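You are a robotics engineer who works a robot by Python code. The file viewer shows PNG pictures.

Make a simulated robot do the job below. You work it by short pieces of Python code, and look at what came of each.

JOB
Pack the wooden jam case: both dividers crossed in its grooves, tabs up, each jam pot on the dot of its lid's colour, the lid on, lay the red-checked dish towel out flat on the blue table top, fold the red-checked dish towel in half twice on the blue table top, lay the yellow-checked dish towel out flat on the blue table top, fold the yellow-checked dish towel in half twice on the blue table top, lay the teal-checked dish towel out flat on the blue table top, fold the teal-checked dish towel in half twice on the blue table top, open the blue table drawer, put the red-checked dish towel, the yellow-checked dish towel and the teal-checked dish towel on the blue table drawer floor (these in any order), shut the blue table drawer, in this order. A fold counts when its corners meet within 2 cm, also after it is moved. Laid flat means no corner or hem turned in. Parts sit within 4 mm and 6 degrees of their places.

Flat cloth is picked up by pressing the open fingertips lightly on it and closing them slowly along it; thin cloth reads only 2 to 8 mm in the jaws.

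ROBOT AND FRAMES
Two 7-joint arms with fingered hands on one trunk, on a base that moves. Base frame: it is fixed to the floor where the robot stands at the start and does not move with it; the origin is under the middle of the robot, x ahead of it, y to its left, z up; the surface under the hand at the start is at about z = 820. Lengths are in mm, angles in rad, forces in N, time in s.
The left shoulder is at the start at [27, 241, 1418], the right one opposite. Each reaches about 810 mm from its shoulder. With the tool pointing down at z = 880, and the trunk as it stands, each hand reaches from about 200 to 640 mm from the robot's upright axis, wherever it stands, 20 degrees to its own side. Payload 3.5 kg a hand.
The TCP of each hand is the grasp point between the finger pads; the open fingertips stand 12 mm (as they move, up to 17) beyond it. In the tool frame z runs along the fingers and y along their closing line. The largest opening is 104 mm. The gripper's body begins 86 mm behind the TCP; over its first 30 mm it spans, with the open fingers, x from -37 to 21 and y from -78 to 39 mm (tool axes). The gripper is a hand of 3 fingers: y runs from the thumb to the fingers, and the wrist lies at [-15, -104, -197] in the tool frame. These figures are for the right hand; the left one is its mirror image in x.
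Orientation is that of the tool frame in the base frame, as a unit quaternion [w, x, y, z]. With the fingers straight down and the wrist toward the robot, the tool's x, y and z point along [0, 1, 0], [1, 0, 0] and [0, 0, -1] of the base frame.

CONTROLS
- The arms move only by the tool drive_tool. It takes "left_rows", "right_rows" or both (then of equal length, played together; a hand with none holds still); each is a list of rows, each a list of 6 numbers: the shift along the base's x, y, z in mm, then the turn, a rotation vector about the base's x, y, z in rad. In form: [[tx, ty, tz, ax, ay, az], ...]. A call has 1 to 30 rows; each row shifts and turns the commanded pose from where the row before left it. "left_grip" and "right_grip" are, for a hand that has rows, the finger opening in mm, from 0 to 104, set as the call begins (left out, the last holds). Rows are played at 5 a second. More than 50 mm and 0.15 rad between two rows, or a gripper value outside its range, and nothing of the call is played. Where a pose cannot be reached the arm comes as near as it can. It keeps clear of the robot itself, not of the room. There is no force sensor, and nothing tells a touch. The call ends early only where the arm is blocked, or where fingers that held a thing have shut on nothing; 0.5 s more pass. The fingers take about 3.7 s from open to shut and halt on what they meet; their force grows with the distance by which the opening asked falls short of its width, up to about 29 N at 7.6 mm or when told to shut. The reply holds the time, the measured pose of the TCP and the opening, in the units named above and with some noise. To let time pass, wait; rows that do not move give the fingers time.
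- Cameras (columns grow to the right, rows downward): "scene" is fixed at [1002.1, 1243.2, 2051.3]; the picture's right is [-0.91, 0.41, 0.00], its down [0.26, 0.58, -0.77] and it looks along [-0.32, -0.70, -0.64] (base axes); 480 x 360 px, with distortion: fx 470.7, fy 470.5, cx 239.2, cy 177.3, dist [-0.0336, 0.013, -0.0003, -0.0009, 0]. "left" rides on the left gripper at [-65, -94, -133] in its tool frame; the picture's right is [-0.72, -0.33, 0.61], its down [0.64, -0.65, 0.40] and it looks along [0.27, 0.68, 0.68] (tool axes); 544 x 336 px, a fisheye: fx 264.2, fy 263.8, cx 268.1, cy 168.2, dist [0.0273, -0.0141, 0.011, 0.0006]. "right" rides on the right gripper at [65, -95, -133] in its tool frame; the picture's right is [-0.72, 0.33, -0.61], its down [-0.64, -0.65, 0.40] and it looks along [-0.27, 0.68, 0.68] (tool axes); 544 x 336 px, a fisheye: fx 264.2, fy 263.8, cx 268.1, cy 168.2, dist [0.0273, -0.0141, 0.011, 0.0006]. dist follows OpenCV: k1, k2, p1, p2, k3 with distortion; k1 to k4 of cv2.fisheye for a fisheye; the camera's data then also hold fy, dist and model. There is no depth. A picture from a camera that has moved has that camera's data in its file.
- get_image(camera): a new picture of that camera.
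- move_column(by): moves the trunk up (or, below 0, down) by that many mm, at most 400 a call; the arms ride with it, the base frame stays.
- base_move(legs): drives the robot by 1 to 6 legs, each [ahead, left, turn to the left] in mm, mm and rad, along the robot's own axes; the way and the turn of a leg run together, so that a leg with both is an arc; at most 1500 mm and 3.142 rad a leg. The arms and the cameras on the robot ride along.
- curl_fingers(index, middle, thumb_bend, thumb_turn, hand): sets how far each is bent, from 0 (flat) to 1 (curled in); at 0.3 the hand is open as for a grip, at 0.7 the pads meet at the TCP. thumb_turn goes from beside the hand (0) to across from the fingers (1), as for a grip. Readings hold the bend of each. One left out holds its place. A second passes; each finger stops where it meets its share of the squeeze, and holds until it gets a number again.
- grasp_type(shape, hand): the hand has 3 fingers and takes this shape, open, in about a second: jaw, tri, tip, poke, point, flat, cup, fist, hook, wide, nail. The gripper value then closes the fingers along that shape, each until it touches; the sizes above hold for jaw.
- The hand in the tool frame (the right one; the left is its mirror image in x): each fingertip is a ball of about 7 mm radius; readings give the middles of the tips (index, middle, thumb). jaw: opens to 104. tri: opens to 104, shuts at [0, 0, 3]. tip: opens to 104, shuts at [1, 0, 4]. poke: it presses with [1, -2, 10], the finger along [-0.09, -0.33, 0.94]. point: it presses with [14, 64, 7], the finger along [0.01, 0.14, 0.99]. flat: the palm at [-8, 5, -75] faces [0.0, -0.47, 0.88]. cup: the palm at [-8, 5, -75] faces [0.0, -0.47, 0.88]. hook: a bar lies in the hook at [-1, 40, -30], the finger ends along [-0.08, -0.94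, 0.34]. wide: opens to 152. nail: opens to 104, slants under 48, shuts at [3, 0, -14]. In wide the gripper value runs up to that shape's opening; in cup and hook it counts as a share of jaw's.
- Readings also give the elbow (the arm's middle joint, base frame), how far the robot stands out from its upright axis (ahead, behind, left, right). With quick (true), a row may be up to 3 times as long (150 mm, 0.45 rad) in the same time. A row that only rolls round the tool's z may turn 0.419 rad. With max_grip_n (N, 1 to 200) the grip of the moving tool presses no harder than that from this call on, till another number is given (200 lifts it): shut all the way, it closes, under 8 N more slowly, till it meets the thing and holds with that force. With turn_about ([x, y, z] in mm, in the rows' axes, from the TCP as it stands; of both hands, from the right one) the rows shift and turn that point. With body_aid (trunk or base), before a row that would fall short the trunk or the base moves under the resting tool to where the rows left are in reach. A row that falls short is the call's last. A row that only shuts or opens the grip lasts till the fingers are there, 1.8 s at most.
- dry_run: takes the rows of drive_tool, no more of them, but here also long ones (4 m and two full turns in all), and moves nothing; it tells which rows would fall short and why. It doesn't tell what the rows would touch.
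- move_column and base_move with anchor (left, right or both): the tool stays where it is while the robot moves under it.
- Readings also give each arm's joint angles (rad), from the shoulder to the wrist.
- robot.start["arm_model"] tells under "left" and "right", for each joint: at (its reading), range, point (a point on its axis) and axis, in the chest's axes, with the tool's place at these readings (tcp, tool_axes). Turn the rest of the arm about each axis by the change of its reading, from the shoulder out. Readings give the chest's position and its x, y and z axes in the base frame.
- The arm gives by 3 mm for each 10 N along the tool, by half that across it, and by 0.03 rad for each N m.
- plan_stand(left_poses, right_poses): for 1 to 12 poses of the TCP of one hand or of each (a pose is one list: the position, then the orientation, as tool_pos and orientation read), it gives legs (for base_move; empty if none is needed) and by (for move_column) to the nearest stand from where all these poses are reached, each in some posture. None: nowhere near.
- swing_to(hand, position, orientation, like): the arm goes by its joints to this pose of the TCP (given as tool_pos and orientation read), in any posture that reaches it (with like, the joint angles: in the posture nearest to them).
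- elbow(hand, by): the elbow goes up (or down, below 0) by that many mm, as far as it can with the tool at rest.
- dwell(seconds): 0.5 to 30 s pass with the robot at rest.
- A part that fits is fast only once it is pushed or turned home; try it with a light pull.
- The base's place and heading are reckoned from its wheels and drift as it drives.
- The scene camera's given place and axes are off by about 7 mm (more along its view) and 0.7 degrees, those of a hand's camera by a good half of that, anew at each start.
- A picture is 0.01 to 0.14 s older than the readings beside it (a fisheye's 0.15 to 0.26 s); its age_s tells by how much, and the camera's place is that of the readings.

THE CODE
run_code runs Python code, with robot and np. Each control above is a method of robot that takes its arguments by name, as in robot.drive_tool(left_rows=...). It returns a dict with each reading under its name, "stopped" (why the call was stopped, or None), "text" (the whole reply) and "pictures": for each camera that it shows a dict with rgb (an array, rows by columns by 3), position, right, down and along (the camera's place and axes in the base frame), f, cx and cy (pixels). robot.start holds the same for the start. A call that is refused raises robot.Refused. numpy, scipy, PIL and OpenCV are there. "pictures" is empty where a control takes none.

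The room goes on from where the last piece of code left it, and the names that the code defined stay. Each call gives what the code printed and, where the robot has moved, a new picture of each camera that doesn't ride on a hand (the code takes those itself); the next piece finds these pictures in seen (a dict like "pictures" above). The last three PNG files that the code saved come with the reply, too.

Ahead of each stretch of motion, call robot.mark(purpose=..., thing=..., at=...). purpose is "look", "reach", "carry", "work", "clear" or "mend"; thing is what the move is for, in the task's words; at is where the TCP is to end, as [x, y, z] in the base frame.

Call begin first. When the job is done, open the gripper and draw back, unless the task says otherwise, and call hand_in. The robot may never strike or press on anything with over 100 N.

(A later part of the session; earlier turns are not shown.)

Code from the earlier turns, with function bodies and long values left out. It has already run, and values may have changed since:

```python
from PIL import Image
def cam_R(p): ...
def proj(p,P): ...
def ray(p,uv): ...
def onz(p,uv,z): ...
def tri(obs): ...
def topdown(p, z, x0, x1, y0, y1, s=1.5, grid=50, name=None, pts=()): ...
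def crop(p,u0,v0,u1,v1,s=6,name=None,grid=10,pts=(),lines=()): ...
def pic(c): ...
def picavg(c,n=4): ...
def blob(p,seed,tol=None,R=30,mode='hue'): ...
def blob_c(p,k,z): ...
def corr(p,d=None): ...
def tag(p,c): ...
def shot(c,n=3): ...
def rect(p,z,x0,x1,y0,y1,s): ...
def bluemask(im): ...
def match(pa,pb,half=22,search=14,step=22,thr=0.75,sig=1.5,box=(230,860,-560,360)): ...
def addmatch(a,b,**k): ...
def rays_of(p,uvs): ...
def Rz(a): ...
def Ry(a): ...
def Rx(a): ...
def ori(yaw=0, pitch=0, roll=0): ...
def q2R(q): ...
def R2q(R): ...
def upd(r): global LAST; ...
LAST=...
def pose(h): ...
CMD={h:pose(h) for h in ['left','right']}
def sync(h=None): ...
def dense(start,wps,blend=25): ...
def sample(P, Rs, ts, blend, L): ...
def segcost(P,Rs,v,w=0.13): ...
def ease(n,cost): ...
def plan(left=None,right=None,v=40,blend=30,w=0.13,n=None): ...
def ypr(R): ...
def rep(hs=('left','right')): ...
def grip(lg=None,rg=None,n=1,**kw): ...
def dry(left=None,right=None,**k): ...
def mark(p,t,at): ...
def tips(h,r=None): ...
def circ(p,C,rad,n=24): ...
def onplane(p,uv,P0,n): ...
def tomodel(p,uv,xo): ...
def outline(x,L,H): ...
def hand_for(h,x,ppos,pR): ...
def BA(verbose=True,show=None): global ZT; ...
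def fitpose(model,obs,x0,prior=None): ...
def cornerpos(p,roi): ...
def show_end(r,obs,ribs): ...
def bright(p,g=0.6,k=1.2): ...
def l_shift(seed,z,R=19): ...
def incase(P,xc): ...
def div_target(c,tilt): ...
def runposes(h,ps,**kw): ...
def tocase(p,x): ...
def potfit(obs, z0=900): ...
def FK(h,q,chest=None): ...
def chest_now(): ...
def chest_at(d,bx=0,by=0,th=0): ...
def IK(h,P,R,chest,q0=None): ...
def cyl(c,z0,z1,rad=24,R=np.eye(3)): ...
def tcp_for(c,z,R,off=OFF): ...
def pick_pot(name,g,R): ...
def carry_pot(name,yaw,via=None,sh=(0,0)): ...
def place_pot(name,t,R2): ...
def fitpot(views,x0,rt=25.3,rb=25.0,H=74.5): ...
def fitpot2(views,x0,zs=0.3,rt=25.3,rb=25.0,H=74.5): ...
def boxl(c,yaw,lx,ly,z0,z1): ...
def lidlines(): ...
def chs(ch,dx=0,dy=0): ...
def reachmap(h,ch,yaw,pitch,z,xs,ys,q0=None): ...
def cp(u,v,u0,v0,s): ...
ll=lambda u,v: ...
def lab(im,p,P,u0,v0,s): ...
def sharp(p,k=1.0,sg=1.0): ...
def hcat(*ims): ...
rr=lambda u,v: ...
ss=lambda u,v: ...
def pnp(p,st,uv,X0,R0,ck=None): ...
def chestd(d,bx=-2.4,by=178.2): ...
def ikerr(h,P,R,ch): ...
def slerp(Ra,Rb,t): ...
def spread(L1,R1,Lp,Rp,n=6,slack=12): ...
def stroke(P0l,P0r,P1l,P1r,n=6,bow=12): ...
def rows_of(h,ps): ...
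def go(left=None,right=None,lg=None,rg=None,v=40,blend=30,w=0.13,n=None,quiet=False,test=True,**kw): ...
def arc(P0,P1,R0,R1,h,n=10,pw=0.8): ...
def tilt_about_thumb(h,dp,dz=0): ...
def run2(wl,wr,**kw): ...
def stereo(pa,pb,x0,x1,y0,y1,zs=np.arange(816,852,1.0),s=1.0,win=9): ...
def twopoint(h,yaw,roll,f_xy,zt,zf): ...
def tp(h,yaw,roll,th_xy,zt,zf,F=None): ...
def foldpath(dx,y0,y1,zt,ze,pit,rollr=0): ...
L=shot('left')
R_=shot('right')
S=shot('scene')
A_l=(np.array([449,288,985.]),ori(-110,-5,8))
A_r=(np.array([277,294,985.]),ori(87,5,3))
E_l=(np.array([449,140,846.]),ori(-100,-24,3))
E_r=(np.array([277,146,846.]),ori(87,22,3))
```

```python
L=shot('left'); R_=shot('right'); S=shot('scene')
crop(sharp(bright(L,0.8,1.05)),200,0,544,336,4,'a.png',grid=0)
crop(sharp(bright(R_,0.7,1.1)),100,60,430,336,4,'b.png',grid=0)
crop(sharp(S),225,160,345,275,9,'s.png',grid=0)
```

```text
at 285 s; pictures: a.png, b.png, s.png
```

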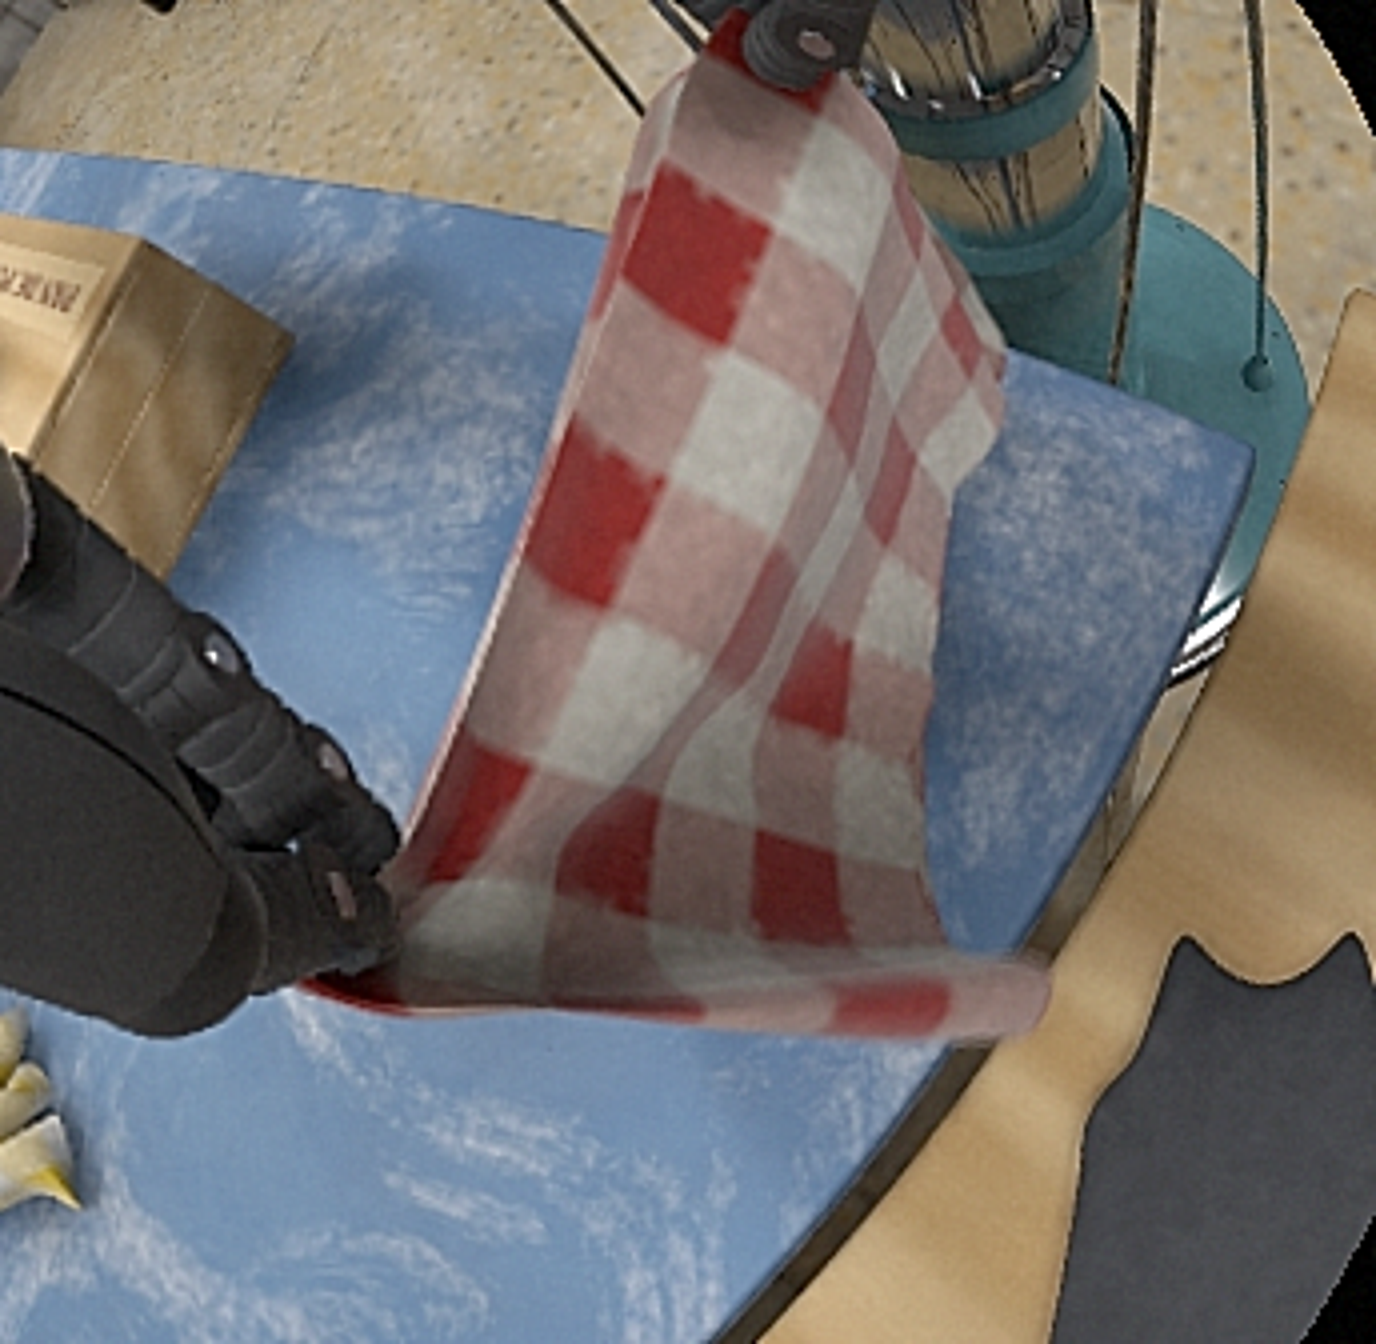

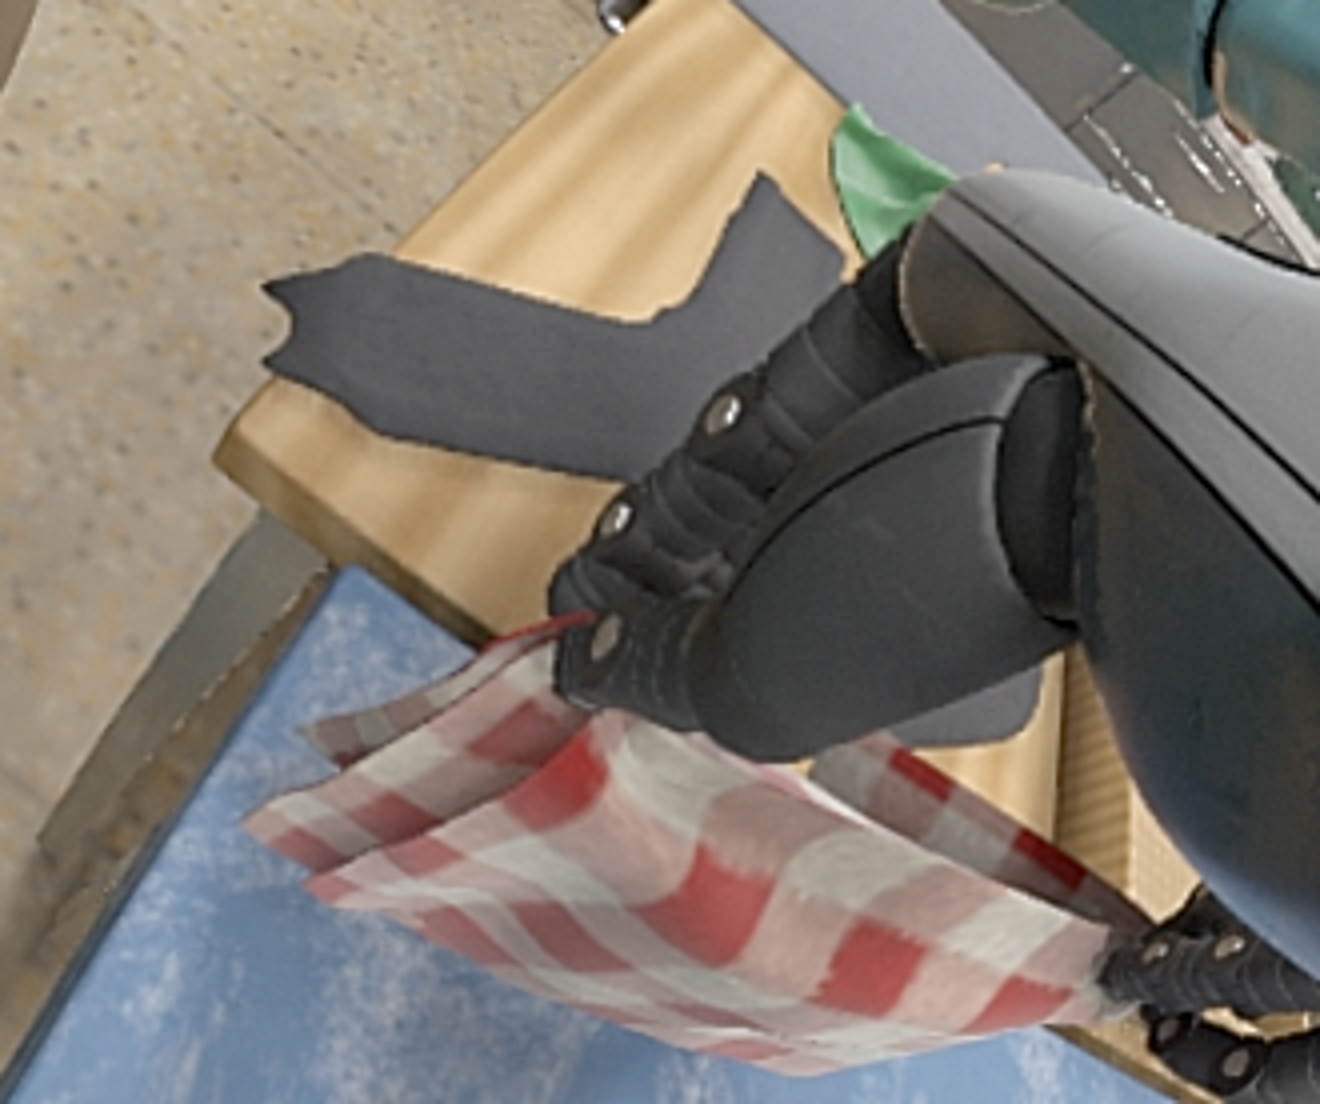

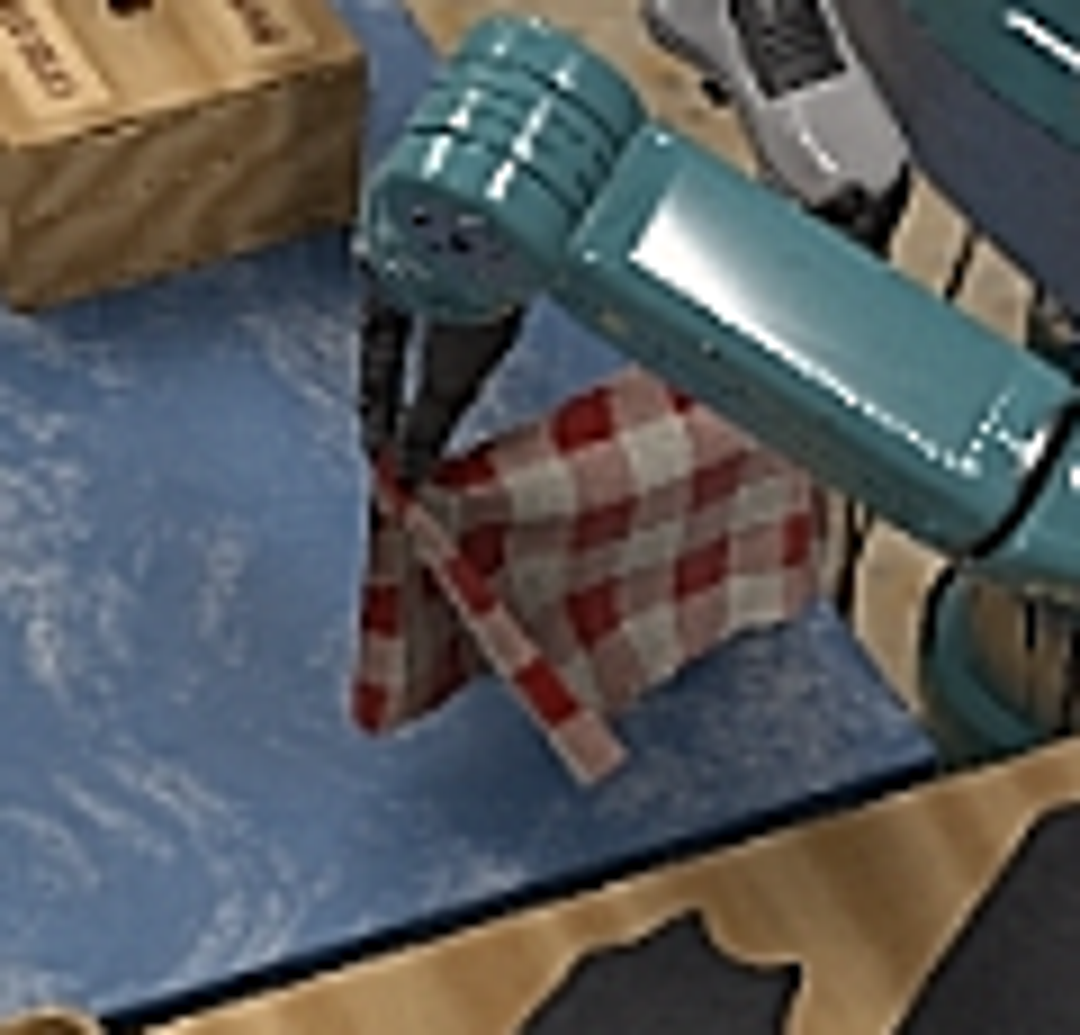

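```python
L=shot('left',1); R_=shot('right',1); S=shot('scene',1)
crop(sharp(bright(L,0.8,1.05)),200,0,544,336,3,'a.png',grid=0)
crop(sharp(bright(R_,0.7,1.1)),100,60,430,336,4,'b.png',grid=0)
crop(sharp(S),225,160,345,275,9,'s.png',grid=0)
```

```text
at 285 s; pictures: a.png, b.png, s.png
```

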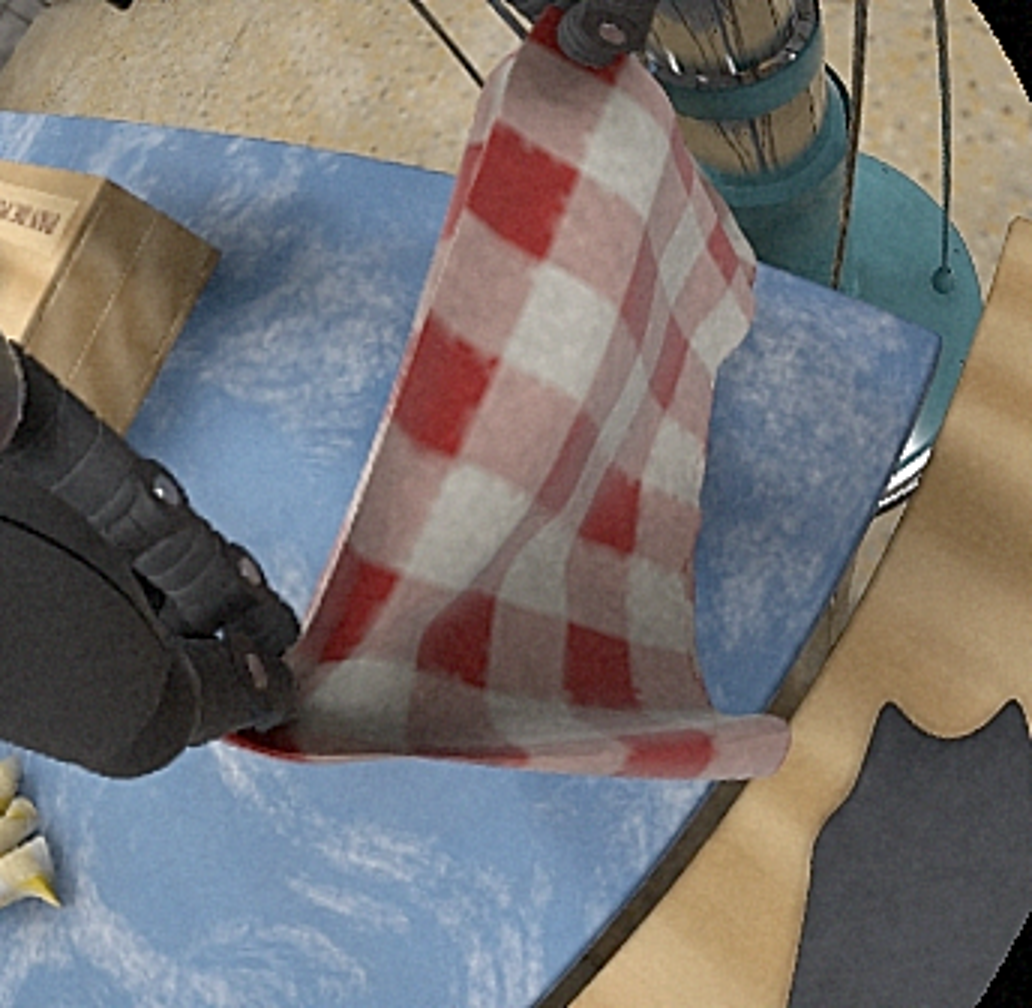

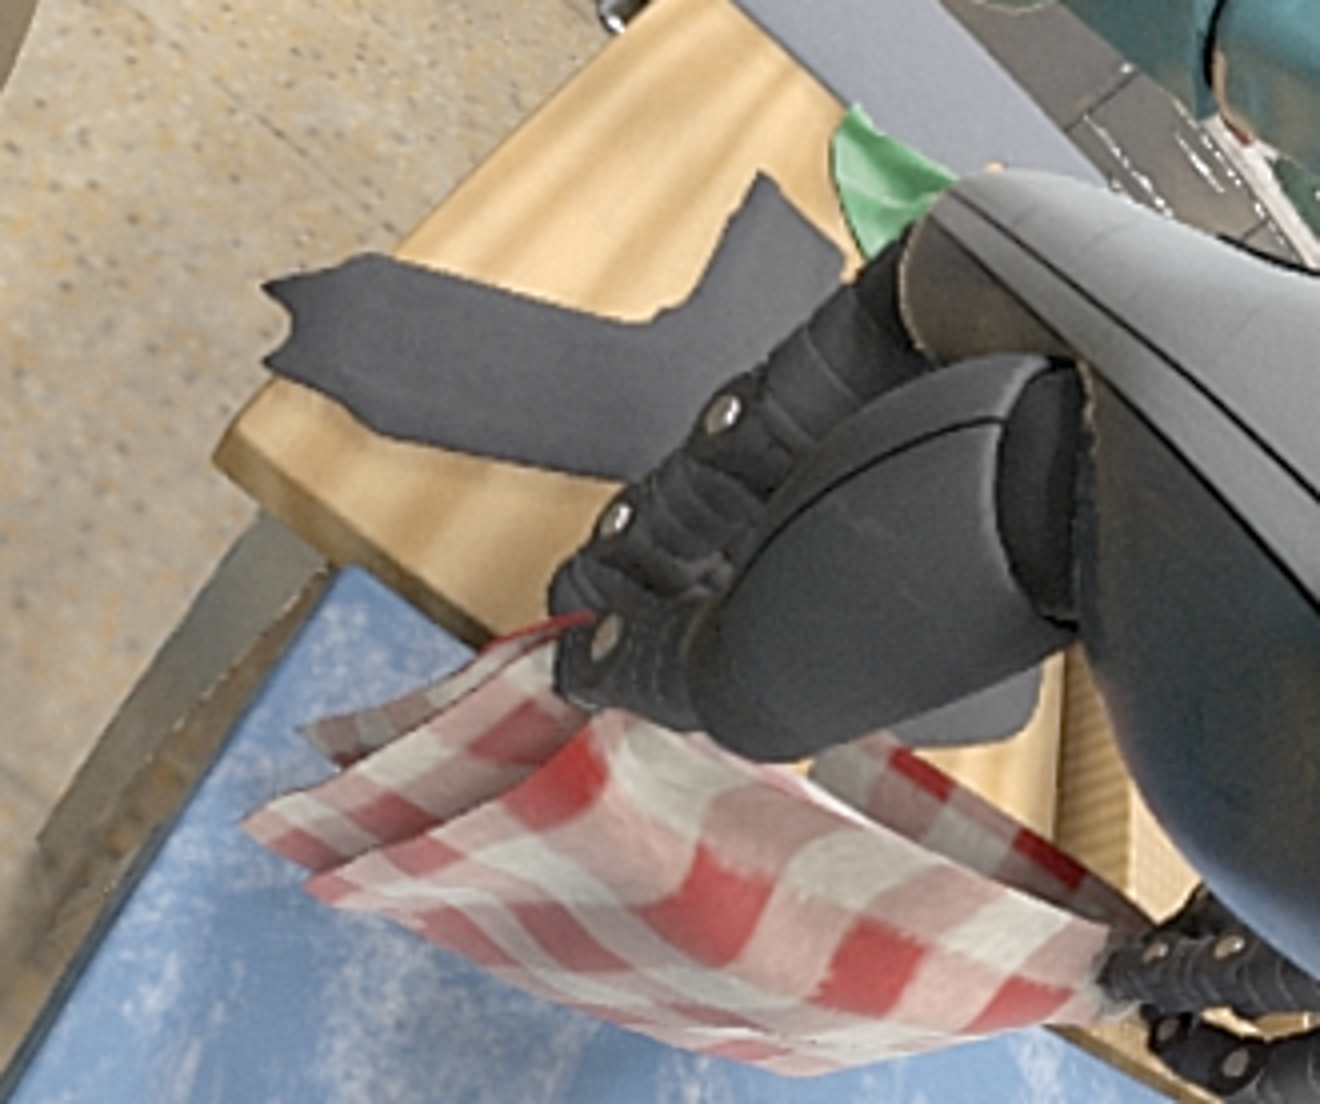

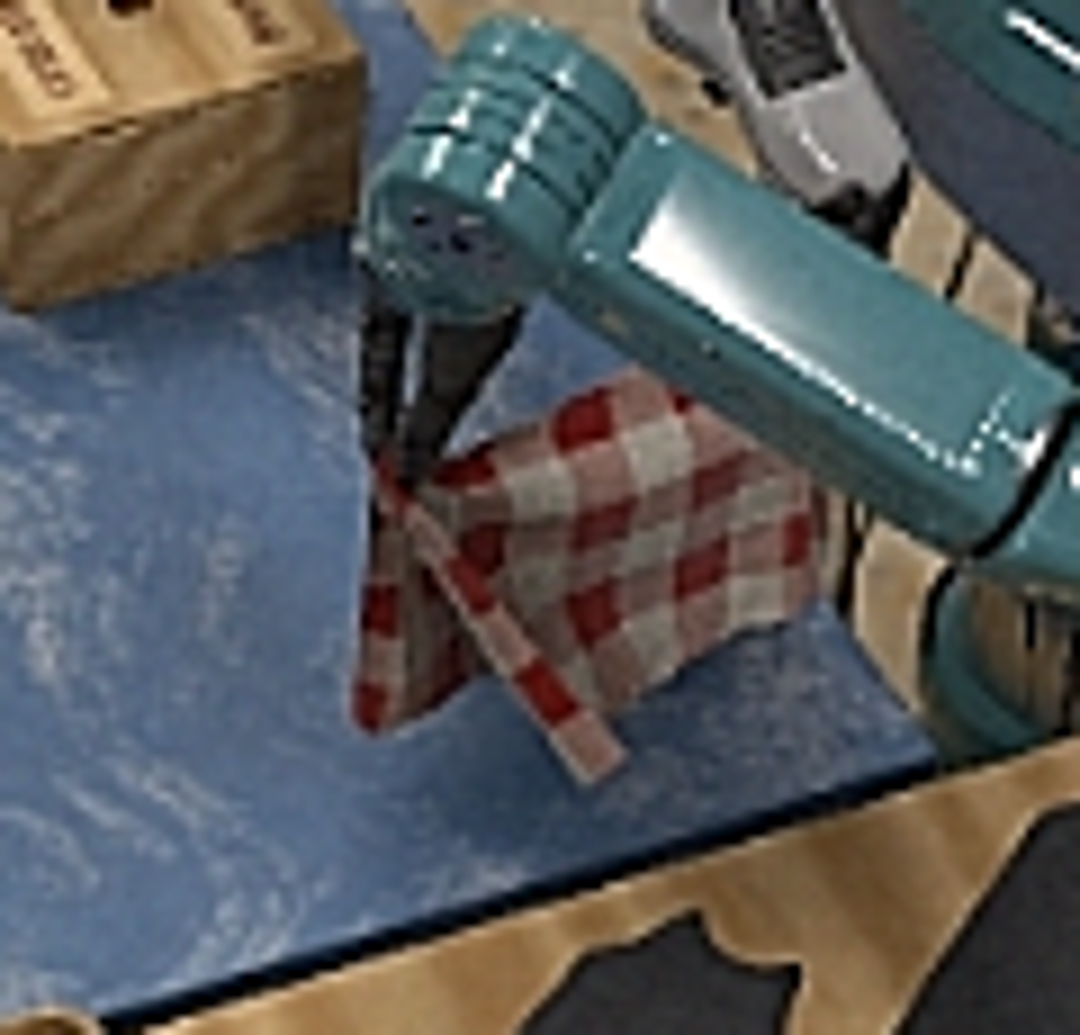

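```python
path=[(280,960,5),(240,950,10),(195,913,16),(155,874,21),(122,846,24)]
wl=[(np.array([448,y-3,z*1.]),ori(-108+i*3,-p,8-i*1.5)) for i,(y,z,p) in enumerate(path)]
wr=[(np.array([277,y+3,z*1.]),ori(87,p*0.92,3)) for i,(y,z,p) in enumerate(path)]
mark('work','red-checked dish towel',wr[-1][0])
go(left=wl,right=wr,v=17,blend=20)
L=shot('left',2); R_=shot('right',2); S=shot('scene',2)
Image.fromarray(sharp(bright(L,0.8,1.05))['rgb']).resize((1632,1008),Image.BICUBIC).save('a.png')
Image.fromarray(sharp(bright(R_,0.7,1.1))['rgb']).resize((1632,1008),Image.BICUBIC).save('b.png')
crop(sharp(S),225,160,345,275,9,'s.png',grid=0)
```

```text
t 288.9 rows 15 stopped None
left [446.6 119.7 847.1] [-96.1 -24.1   2.2] w 0.0 err [-1.4  0.7  1.1] [ 0.  -0.2 -0.2] q [1.06, -0.09, -1.28, 1.06, 1.0, -1.34, -0.65] elb [301.0, 366.0, 1095.0]
right [275.8 124.  847. ] [87.1 22.2  3. ] w 0.0 err [-1.2 -1.   1. ] [0.1 0.  0.1] q [0.47, 0.87, -1.13, 2.01, 1.56, -0.59, -0.98] elb [144.0, -274.0, 1061.0]
at 289 s; pictures: scene, a.png, b.png, s.png
```

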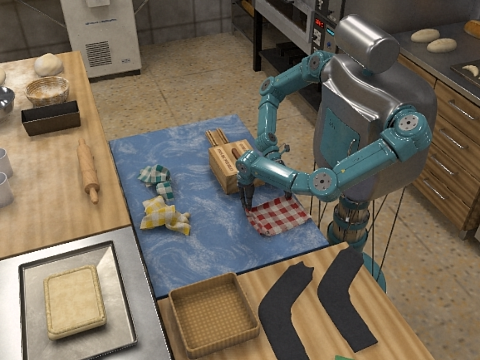

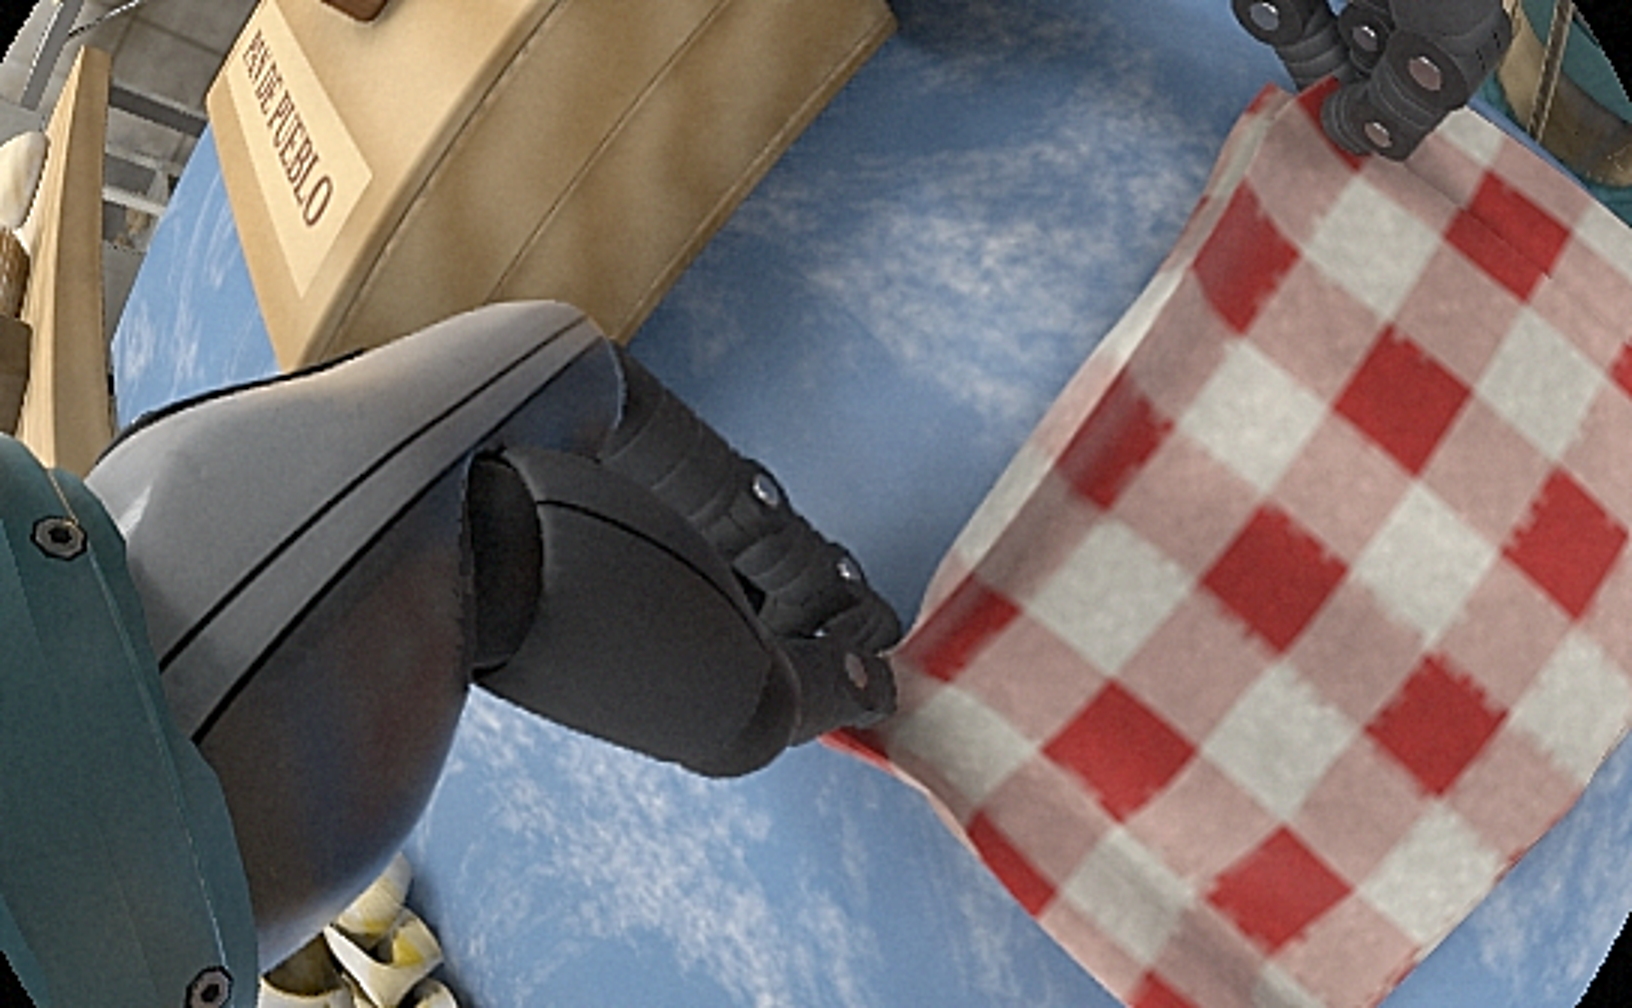

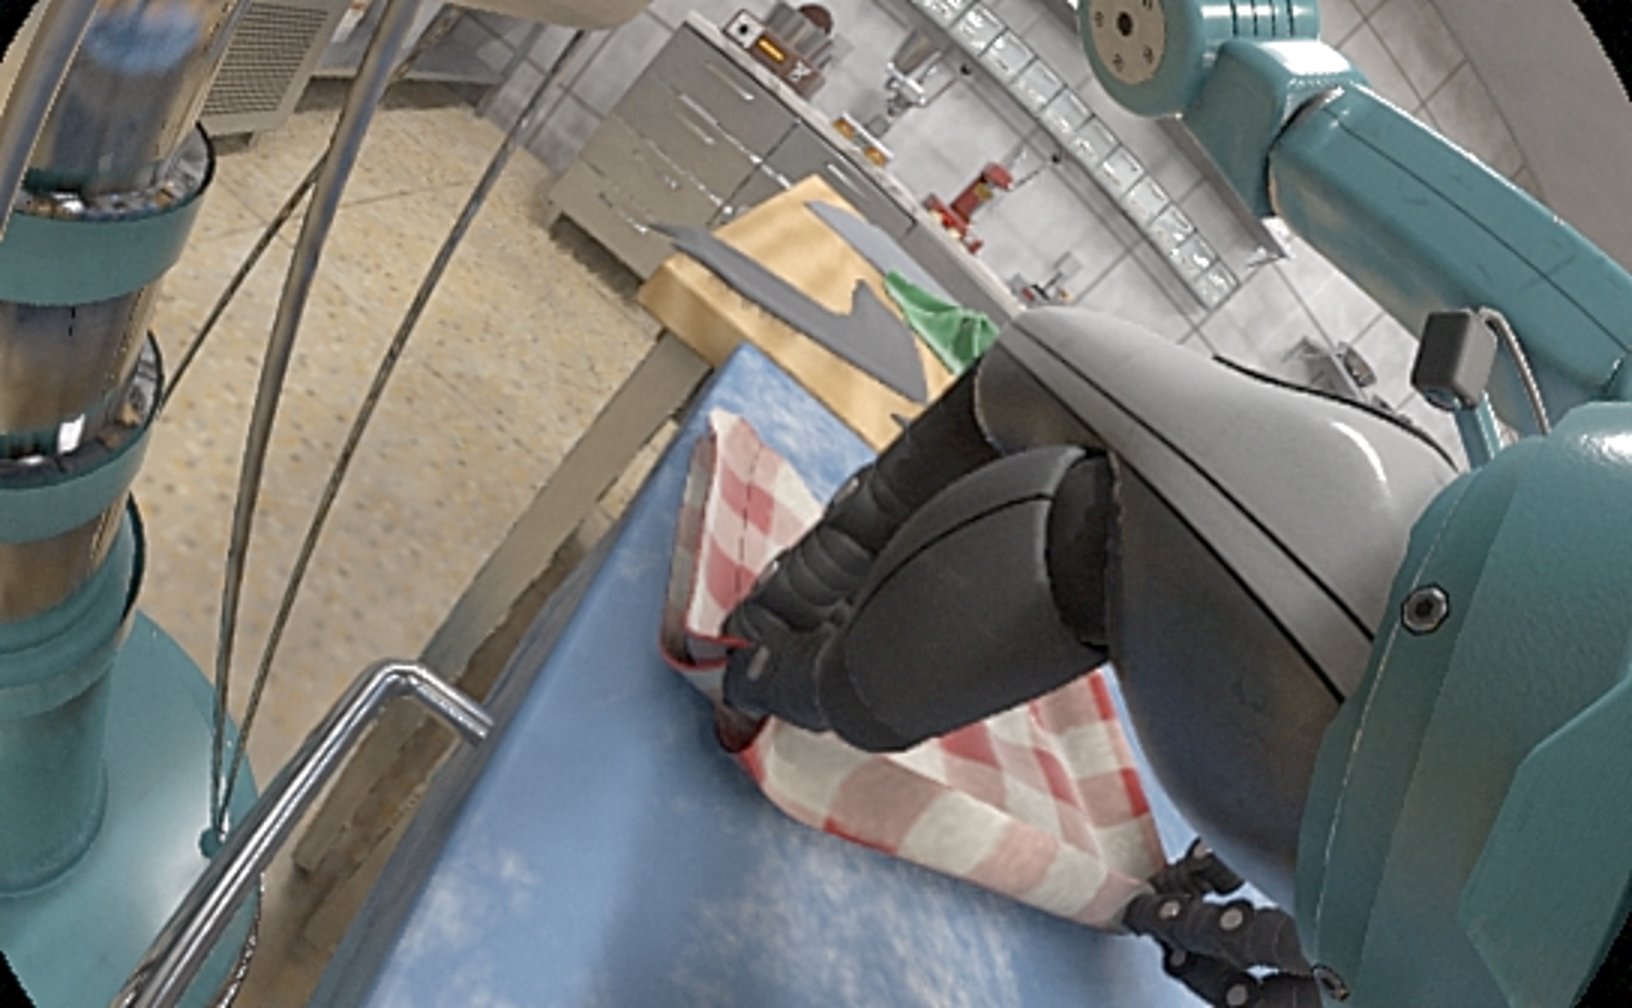

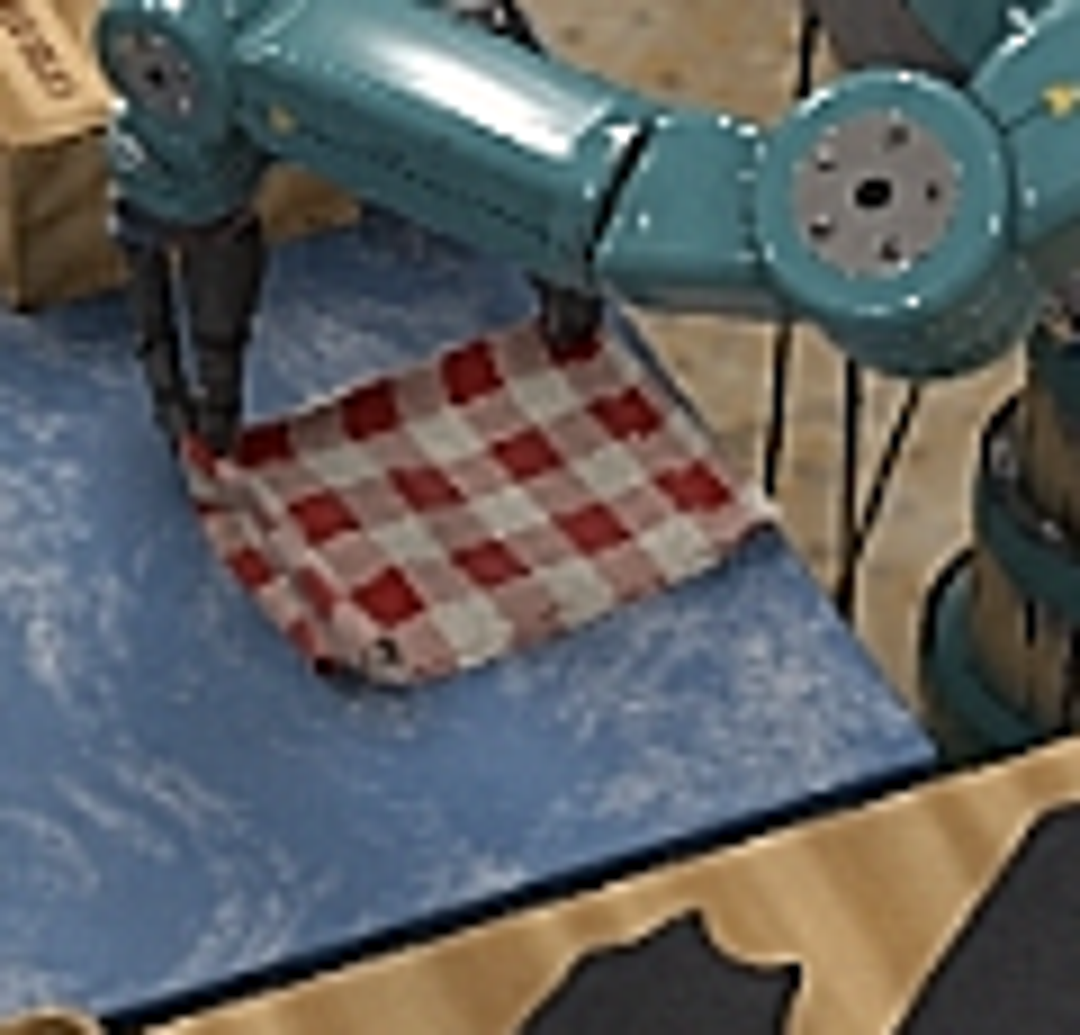

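```python
Pl,Rl=CMD['left']; Pr,Rr=CMD['right']
mark('clear','red-checked dish towel',Pr+[0,-10,70])
grip(lg=40,rg=40,n=1)
go(left=[(Pl+[0,-8,25],Rl),(Pl+[5,10,85],ori(-90,-10,0))],right=[(Pr+[-4,-8,25],Rr),(Pr+[5,0,85],ori(80,8,3))],v=20,blend=12)
L=shot('left',2); R_=shot('right',2); S=shot('scene',2)
Image.fromarray(sharp(bright(L,0.8,1.05))['rgb']).resize((1632,1008),Image.BICUBIC).save('a.png')
Image.fromarray(sharp(bright(R_,0.7,1.1))['rgb']).resize((1632,1008),Image.BICUBIC).save('b.png')
crop(sharp(S),225,160,345,275,9,'s.png',grid=0)
```

```text
t 290.2 stopped None [('left', 40.7, [446.7, 119.6, 846.9]), ('right', 40.5, [275.3, 124.1, 846.9])]
t 291.9 rows 6 stopped None
left [451.8 129.5 931.1] [-90.1  -9.8   0.2] w 40.7 err [-1.2  0.5  0.1] [-0.2 -0.2 -0.1] q [1.16, 0.14, -1.22, 1.38, 1.24, -1.29, -0.48] elb [320.0, 436.0, 1118.0]
right [280.8 123.6 932.1] [80.   8.   2.9] w 40.5 err [-1.2 -1.4  1.1] [ 0.  -0.1  0. ] q [0.66, 0.84, -1.08, 2.35, 1.05, -0.98, -0.13] elb [183.0, -268.0, 1078.0]
at 292 s; pictures: scene, a.png, b.png, s.png
```

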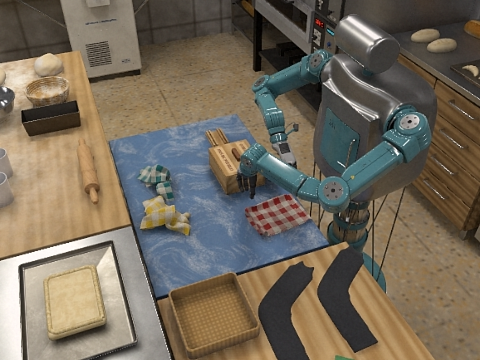

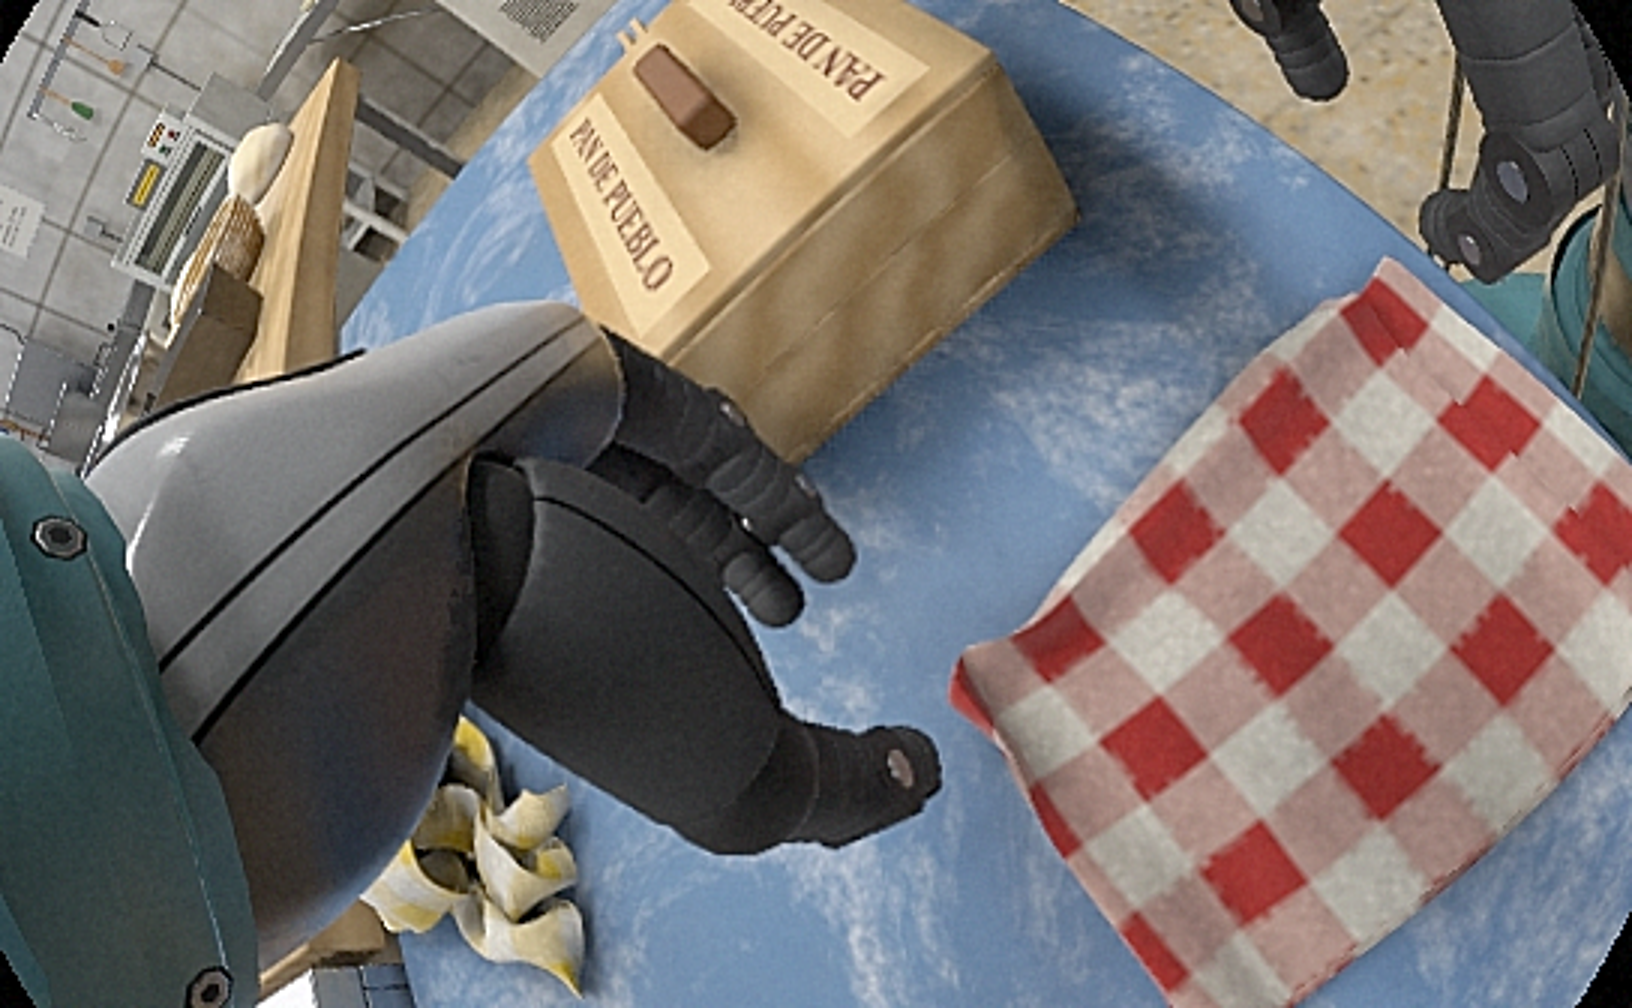

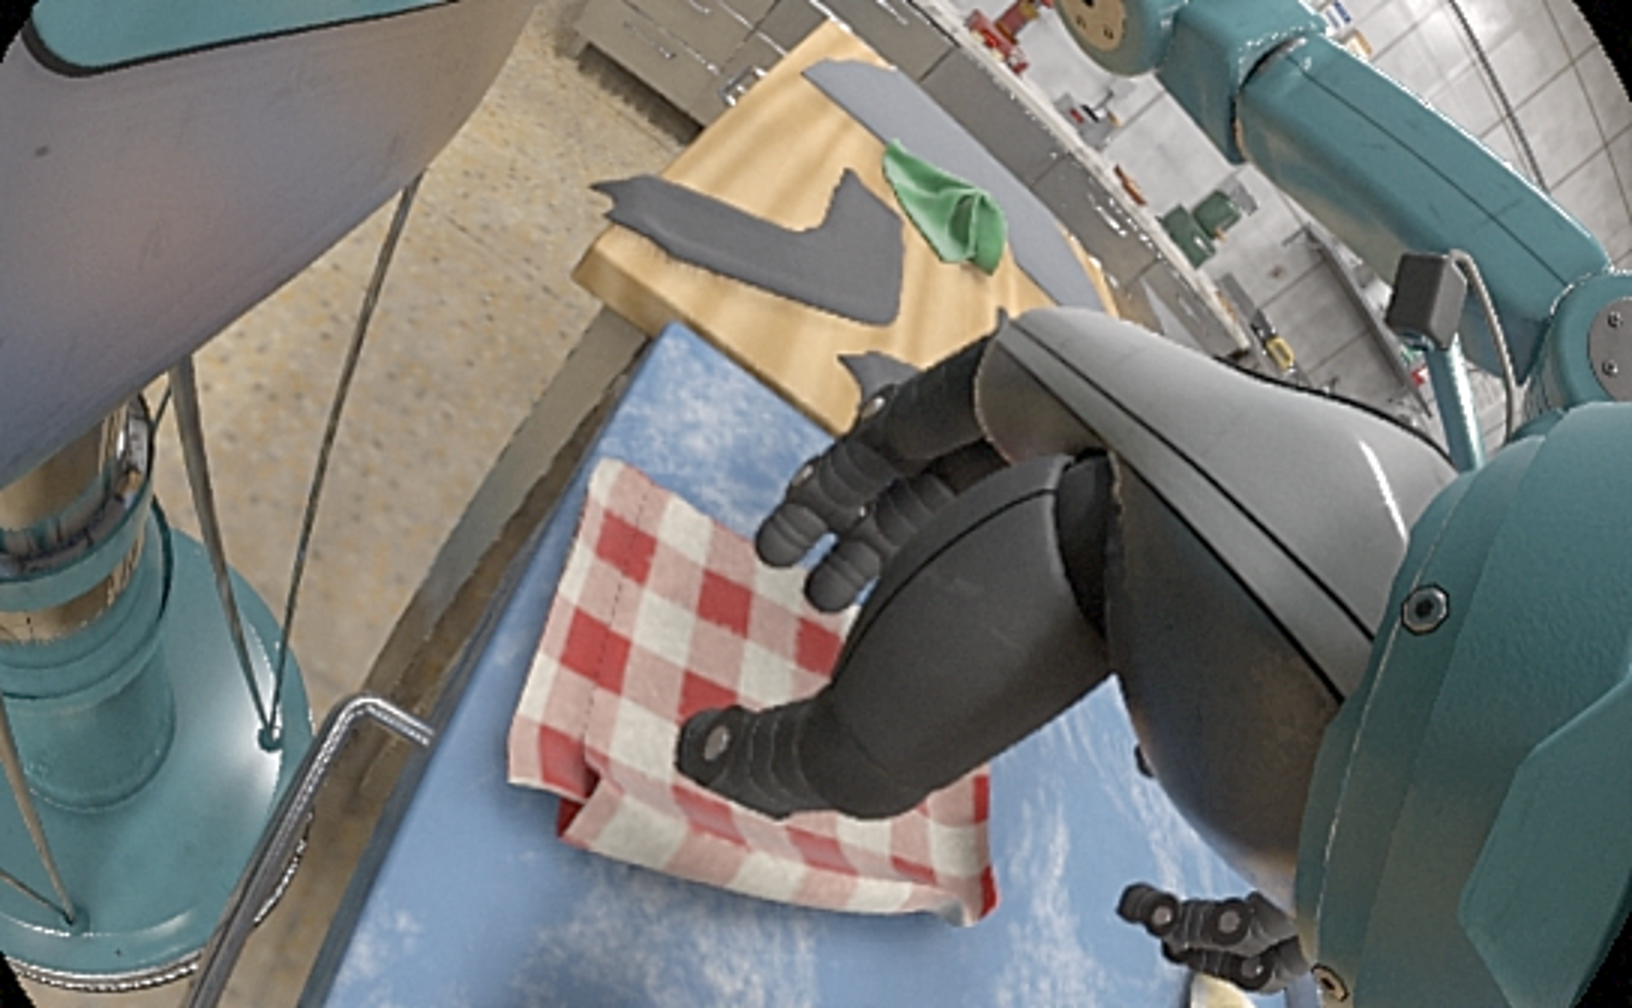

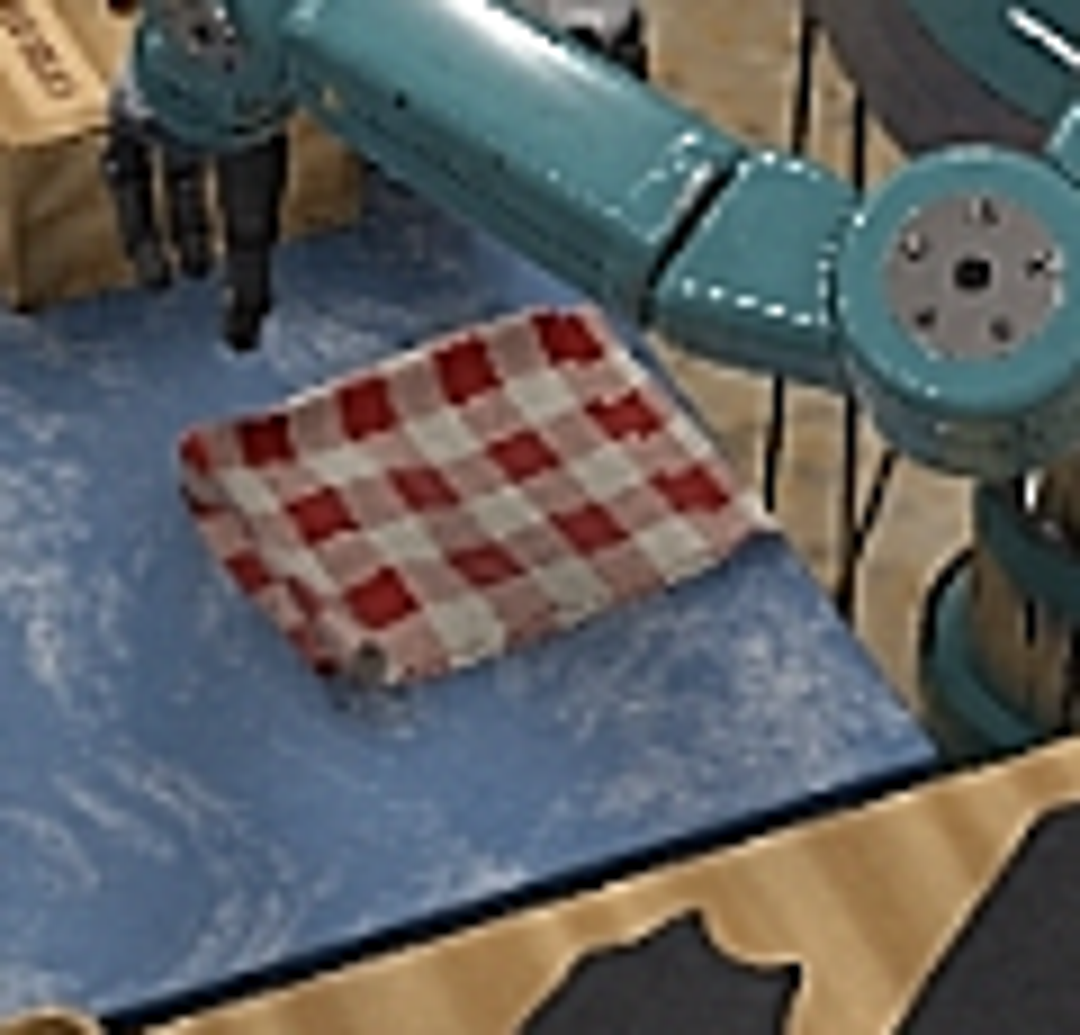

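```python
L=shot('left',5); R_=shot('right',5); S=shot('scene',5)
def recam(p,h,P,R):
    P0,R0=np.array(LAST[h+'_tool_pos']),q2R(LAST[h+'_orientation']); T=R@R0.T; q=dict(p)
    q['position']=P+T@(np.array(p['position'])-P0)
    for k in ('right','down','along'): q[k]=T@np.array(p[k])
    return q
q=recam(R_,'right',np.array([275.8,124,847.]),ori(87.1,22.2,3))
for nm,uv,z in (('A corner?',(708,432),820),('A edge',(680,520),820),('A edge2',(663,640),820),('B inner',(715,410),826),('B outer',(742,418),829)):
    print(nm,onz(q,(uv[0]/3-.5,uv[1]/3-.5),z).round(1))
hcat(topdown(sharp(bright(L,0.8,1.05)),828,240,510,90,310,3),topdown(sharp(bright(R_,0.7,1.1)),828,240,510,90,310,3)).save('td.png')
crop(sharp(bright(R_,0.7,1.1)),160,135,260,290,8,'b.png',grid=0)
crop(sharp(S),238,185,318,245,16,'s.png',grid=0)
```

```text
A corner? [253.5 252.3 820. ]
A edge [255.4 187.9 820. ]
A edge2 [262.  135.3 820. ]
B inner [250.8 258.9 826. ]
B outer [261.1 262.4 829. ]
at 292 s; pictures: td.png, b.png, s.png
```

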